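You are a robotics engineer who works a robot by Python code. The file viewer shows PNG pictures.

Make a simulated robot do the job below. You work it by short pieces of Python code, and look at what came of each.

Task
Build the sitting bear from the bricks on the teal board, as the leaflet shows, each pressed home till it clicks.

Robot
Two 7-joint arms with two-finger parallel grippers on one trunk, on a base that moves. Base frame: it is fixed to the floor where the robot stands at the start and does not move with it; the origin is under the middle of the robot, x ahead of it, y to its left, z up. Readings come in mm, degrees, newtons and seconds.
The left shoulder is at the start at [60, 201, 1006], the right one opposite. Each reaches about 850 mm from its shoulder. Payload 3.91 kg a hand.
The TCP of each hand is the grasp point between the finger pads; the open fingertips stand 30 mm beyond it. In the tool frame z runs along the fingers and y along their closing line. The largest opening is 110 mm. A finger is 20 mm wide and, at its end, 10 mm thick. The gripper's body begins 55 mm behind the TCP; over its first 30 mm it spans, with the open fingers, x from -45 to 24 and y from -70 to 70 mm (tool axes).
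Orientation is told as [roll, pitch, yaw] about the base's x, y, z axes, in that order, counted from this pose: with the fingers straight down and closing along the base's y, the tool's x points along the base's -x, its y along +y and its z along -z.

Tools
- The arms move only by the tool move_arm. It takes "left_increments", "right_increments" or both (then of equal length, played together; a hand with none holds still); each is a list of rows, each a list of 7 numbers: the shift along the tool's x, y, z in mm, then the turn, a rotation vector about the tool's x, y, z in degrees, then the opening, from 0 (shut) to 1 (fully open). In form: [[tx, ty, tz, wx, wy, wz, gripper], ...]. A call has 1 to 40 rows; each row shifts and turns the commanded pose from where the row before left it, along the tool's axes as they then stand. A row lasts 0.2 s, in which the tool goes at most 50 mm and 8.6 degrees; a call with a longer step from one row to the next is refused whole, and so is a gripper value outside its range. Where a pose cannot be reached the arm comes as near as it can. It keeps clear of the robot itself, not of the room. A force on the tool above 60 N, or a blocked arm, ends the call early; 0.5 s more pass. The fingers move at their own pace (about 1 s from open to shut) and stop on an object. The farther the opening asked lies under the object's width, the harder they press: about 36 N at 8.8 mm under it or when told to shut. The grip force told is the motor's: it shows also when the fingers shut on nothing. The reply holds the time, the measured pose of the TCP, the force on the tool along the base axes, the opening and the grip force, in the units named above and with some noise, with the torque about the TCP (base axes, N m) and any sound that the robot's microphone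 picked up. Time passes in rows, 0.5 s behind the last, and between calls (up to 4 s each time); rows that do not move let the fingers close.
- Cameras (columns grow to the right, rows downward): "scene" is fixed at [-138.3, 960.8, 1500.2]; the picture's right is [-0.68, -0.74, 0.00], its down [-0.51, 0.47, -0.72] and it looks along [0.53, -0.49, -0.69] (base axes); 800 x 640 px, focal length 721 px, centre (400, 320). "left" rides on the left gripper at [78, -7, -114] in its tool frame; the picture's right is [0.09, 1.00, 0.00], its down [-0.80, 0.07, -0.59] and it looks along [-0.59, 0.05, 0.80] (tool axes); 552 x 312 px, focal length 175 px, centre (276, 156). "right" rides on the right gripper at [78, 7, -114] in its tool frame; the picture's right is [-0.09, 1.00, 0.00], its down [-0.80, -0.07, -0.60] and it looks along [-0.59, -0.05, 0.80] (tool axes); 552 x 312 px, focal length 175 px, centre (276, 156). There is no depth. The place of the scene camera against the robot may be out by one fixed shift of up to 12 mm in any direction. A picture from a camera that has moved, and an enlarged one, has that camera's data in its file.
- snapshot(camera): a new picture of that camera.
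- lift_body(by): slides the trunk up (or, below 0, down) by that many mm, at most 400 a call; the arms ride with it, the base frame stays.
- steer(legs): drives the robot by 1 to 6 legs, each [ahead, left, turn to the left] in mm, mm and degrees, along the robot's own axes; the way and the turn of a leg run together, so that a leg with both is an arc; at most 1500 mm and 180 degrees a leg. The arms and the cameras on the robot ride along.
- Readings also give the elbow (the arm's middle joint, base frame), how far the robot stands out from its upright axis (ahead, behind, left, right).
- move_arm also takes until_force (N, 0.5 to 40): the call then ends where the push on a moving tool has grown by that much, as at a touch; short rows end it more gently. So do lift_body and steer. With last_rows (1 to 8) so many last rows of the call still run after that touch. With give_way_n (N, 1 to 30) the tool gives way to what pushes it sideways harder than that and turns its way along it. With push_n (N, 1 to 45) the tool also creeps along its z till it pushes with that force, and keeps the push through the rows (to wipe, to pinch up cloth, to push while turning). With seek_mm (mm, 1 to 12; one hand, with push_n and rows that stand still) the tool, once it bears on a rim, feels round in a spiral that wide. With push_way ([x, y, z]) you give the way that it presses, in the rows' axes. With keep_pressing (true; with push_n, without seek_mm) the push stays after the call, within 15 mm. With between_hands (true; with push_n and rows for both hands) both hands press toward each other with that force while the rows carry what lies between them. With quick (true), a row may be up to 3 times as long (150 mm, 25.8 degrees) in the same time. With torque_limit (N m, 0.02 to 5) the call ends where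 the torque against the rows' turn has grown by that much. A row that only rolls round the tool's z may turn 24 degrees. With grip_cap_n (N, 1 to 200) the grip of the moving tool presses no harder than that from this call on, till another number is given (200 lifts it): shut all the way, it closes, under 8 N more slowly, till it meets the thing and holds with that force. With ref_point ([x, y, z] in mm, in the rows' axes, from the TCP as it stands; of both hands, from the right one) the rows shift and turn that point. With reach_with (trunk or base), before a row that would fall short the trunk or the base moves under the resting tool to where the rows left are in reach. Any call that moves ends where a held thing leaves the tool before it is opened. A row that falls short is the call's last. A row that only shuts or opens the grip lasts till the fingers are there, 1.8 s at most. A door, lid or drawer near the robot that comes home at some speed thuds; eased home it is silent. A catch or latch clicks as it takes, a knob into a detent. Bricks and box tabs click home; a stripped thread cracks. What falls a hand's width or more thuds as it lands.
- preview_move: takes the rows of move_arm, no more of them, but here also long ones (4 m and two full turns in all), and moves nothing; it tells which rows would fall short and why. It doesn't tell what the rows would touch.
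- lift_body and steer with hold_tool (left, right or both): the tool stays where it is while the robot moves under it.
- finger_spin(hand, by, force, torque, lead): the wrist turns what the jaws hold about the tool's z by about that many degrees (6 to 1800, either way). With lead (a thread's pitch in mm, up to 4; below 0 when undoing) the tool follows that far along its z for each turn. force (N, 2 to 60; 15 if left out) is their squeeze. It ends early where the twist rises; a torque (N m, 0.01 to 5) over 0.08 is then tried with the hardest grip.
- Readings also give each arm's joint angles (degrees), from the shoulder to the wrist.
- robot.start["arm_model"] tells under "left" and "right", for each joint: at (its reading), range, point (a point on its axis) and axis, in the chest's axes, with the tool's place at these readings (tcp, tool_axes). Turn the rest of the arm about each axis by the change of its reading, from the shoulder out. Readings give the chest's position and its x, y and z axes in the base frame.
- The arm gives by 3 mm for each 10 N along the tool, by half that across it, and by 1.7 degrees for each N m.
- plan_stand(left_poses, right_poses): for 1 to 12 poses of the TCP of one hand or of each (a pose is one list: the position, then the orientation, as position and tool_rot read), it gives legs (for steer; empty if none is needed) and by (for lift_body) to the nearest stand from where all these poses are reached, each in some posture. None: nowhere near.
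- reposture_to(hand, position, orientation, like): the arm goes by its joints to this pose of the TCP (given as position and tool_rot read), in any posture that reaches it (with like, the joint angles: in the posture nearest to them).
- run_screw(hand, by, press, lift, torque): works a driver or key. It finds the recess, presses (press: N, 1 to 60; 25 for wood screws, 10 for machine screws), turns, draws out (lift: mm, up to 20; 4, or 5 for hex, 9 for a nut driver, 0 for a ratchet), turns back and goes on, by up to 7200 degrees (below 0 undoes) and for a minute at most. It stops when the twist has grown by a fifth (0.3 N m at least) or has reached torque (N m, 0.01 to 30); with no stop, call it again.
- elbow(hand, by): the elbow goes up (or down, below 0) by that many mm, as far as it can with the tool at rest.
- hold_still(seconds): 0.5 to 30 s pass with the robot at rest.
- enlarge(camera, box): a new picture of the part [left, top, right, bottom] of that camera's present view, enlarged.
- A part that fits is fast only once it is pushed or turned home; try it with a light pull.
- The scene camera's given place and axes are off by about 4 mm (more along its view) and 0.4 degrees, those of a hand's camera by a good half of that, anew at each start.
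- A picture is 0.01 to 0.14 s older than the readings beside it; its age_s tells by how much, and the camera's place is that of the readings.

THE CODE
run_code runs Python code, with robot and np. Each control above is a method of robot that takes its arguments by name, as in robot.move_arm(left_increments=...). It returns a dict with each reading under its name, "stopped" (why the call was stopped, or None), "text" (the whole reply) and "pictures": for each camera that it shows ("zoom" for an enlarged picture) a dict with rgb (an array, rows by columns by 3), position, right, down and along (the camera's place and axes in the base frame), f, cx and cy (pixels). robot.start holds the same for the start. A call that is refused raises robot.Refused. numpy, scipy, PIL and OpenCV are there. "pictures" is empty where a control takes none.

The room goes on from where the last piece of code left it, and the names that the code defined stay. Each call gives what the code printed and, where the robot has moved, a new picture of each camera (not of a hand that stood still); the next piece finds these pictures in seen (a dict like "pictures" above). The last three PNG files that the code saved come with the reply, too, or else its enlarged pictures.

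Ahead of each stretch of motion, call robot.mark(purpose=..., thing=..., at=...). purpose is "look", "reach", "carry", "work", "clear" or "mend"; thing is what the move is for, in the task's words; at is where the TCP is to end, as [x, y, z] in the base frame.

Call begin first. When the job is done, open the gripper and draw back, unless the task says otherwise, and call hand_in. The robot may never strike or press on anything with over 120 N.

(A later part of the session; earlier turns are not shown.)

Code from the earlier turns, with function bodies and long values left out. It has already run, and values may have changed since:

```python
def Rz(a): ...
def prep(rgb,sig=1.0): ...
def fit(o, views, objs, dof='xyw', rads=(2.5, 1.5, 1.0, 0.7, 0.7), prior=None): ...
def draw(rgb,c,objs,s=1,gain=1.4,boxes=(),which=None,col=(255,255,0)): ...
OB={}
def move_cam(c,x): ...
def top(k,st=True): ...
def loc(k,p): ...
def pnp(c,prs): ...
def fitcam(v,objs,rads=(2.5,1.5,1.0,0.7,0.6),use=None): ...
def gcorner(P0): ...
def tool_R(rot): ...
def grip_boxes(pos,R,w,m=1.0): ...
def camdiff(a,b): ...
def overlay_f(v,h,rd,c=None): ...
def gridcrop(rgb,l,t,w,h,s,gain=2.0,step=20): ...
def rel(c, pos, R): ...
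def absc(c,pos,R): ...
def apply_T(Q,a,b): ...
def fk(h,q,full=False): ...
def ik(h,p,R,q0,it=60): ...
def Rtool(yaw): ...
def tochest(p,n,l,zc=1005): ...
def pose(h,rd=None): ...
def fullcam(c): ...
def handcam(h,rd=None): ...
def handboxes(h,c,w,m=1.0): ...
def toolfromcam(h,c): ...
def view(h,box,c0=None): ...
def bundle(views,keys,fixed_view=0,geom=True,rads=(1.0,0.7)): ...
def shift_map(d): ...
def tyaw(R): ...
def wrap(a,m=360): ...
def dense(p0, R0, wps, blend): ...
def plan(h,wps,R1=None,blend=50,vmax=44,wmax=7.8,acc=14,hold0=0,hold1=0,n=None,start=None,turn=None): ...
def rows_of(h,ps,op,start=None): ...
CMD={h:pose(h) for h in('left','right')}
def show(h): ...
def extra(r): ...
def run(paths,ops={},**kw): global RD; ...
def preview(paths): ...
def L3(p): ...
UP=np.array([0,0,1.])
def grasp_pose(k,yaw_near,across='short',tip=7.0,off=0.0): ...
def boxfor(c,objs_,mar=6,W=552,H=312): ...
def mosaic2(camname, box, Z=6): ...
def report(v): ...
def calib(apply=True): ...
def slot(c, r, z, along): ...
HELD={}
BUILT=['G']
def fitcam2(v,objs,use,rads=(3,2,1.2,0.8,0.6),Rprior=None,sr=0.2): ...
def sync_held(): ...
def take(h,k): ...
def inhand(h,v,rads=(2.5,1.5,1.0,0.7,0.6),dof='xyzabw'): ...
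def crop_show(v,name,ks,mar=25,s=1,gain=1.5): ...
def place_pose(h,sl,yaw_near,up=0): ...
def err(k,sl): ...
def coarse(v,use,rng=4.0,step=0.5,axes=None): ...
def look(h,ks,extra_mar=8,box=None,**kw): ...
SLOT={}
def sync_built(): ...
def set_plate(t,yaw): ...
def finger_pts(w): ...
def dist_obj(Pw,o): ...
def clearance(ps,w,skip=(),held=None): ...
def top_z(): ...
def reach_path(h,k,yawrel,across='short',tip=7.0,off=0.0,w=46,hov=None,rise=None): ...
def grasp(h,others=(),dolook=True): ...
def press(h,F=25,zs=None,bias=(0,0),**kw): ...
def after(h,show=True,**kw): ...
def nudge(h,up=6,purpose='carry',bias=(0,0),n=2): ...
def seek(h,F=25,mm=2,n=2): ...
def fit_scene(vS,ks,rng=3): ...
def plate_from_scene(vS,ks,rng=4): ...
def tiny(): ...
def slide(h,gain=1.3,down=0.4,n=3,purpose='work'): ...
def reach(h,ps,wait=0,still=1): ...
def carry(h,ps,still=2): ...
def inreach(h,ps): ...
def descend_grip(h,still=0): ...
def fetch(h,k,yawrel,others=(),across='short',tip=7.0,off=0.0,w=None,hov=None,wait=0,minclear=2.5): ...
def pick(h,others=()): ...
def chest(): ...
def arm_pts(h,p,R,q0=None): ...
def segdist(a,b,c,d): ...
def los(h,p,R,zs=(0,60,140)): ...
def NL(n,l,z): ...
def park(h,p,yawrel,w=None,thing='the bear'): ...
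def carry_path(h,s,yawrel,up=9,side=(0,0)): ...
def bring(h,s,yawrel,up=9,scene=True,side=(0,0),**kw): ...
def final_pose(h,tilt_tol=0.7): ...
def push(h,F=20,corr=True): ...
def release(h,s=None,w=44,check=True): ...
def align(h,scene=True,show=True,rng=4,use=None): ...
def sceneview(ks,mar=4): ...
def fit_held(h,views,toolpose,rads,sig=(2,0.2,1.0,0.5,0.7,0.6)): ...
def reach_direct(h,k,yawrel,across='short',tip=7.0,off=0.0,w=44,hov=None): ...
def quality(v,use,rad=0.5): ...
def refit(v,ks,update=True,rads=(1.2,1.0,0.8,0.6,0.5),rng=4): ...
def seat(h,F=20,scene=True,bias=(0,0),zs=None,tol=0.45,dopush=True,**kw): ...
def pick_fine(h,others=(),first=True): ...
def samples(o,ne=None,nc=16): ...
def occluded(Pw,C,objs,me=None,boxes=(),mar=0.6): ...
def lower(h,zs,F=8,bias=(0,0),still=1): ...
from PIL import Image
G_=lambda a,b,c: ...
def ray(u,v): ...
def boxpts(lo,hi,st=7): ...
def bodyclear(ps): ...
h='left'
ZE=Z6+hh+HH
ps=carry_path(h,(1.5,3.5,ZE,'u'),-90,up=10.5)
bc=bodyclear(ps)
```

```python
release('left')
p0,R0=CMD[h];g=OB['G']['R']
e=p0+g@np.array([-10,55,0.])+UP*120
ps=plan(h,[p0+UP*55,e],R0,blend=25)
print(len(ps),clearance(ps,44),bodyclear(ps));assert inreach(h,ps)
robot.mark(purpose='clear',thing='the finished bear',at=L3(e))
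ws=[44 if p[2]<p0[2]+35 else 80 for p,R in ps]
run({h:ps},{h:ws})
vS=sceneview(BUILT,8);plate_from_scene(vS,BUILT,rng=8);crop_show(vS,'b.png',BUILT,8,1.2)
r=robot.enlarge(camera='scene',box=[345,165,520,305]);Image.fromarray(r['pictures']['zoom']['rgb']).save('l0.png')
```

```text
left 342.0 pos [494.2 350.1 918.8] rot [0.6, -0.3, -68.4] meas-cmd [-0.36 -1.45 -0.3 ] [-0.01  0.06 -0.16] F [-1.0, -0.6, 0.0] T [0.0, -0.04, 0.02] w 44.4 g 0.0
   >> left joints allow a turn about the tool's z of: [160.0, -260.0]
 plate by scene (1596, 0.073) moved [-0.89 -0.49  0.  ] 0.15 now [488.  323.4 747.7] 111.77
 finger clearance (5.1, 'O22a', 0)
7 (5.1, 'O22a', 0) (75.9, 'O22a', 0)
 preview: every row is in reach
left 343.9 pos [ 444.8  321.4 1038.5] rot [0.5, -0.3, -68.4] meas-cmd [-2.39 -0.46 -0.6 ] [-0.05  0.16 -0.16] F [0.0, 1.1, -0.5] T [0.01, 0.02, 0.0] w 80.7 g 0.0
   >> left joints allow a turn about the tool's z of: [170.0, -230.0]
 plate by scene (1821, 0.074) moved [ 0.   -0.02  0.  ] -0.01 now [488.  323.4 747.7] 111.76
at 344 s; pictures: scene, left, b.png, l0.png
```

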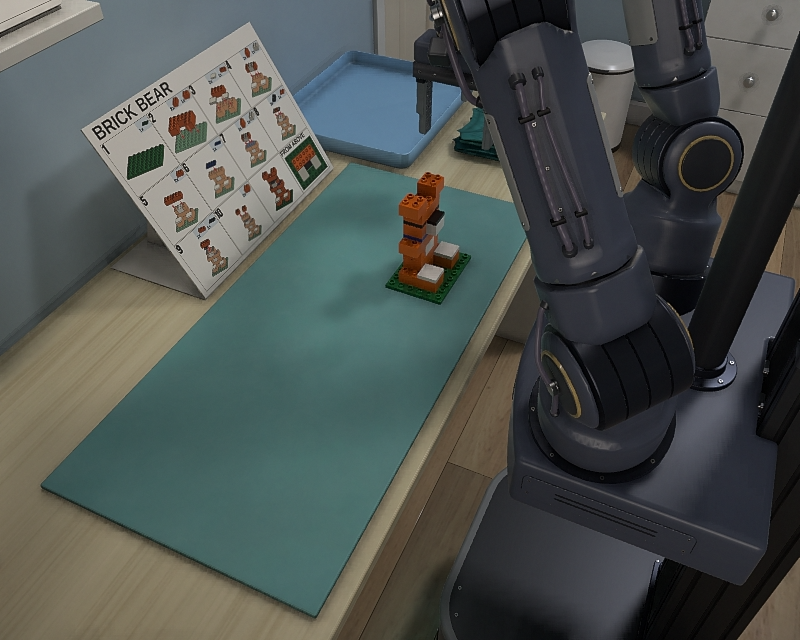

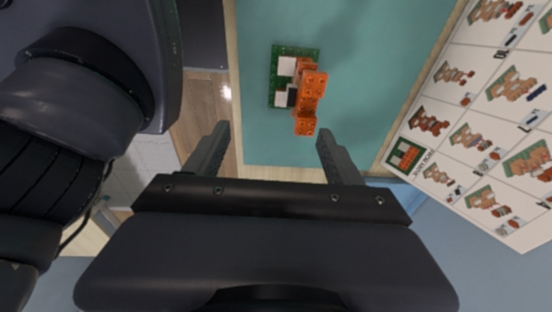

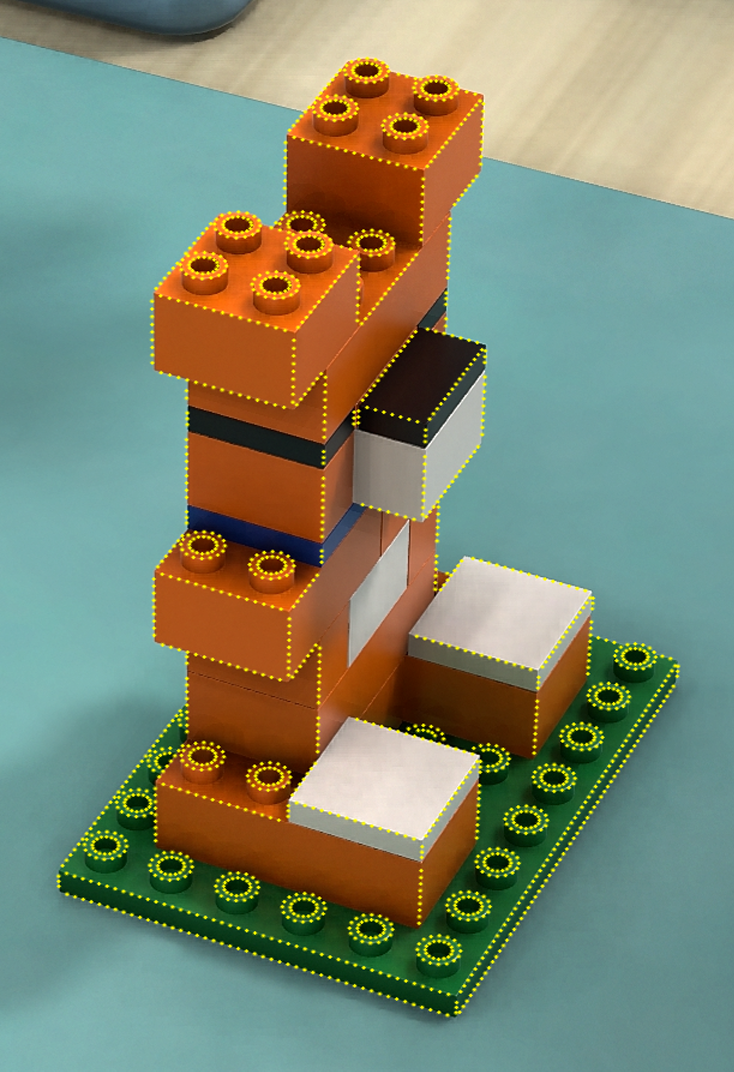

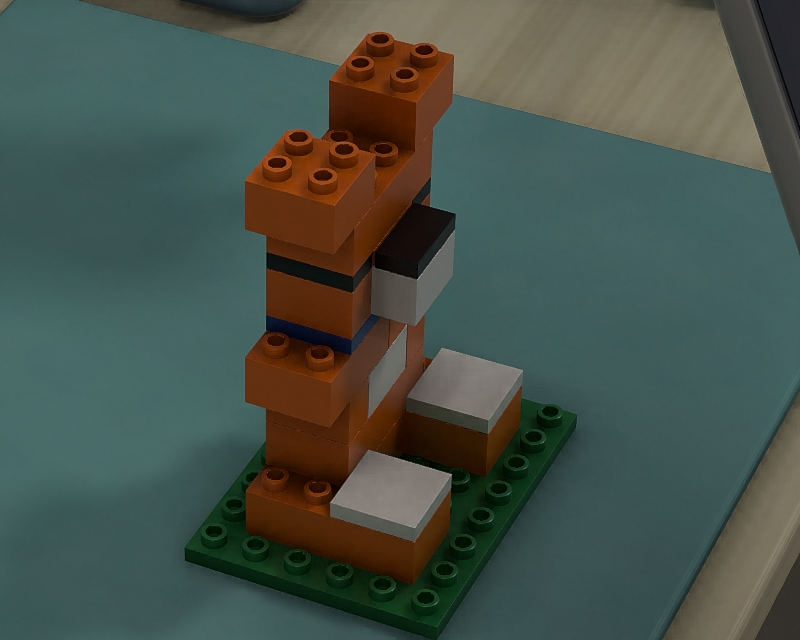

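```python
r=robot.enlarge(camera='scene',box=[255,130,335,215]);Image.fromarray(r['pictures']['zoom']['rgb']).save('l0.png')
r=robot.enlarge(camera='left',box=[245,30,365,150]);Image.fromarray(r['pictures']['zoom']['rgb']).save('l1.png')
r=robot.snapshot(camera='right');Image.fromarray(r['pictures']['right']['rgb']).resize((1104,624)).save('l2.png')
print(len(BUILT),sorted(set(OB)-set(BUILT)))
for k in BUILT[1:]: print(k,SLOT[k][:2],round(SLOT[k][2],1),SLOT[k][3])
```

```text
23 []
O24b (5.5, 2.5) 6.4 v
O24d (1.5, 2.5) 6.4 v
O22c (3.5, 3.5) 6.4 u
WT1 (5.5, 1.5) 25.6 u
WT2 (1.5, 1.5) 25.6 u
O24a (3.5, 3.5) 25.6 u
O12c (5, 3.5) 44.8 v
W22 (3.5, 3.5) 44.8 u
O12b (2, 3.5) 44.8 v
O23a (5, 3.5) 64.0 u
O23b (2, 3.5) 64.0 u
BLUE (3.5, 3.5) 83.2 u
O12d (2, 3.5) 89.6 v
W23 (3.5, 3) 89.6 v
O12a (5, 3.5) 89.6 v
OP (3.5, 3.5) 108.8 u
KP1 (5, 3.5) 108.8 v
KP2 (2, 3.5) 108.8 v
O24c (3.5, 3.5) 115.2 u
KT (3.5, 2) 108.8 u
O22b (5.5, 3.5) 134.4 u
O22a (1.5, 3.5) 134.4 u
at 344 s; pictures: l0.png, l1.png, l2.png
```

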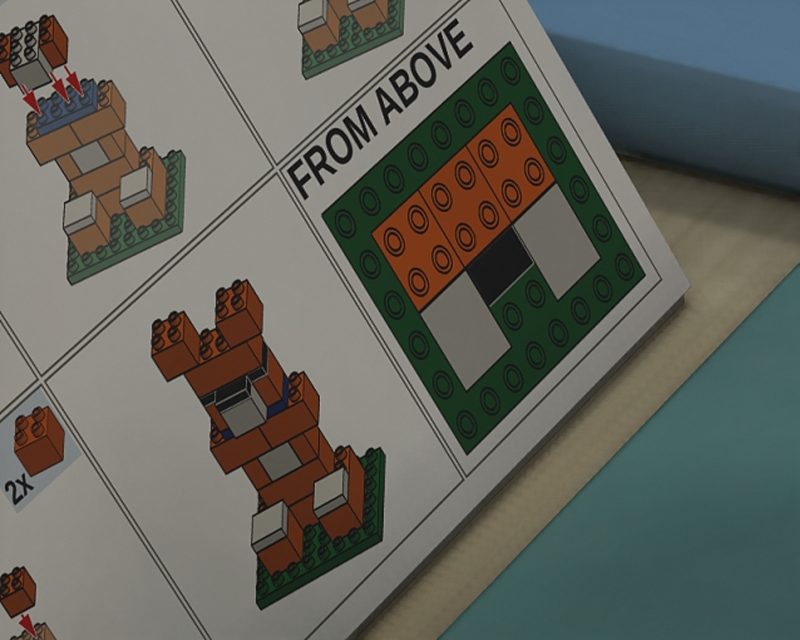

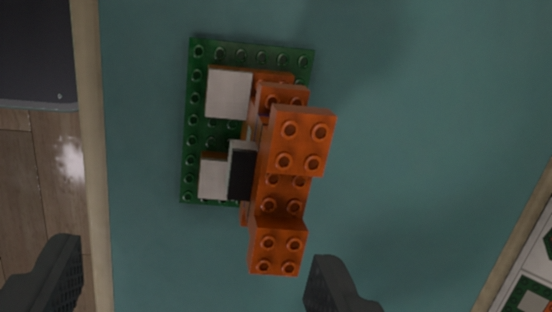

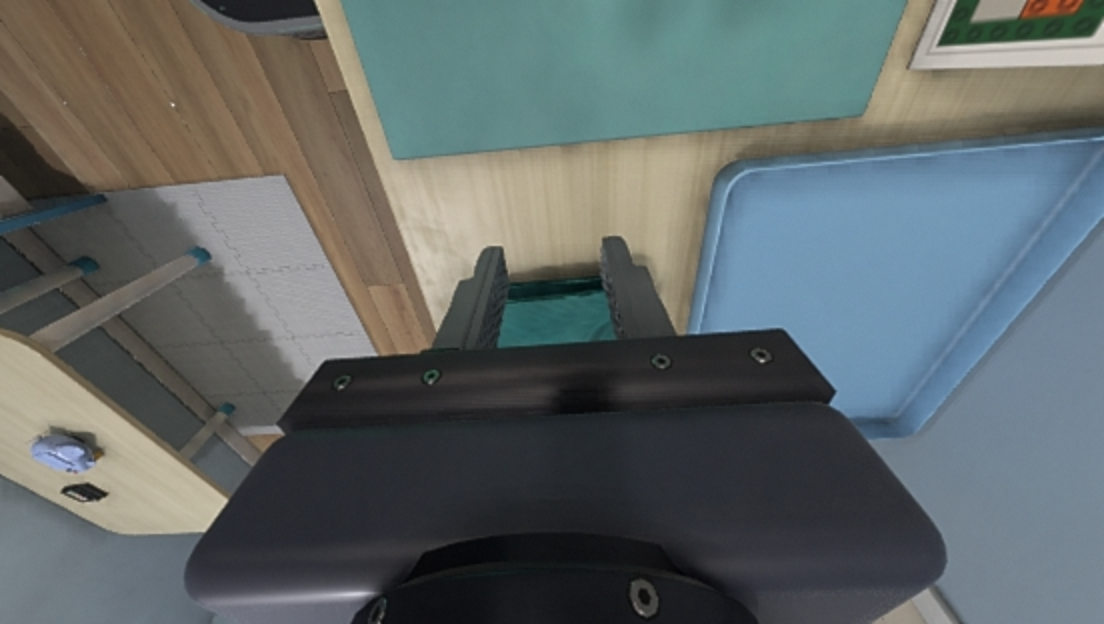

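Request:
hand_in()

```text
Handed in.
```

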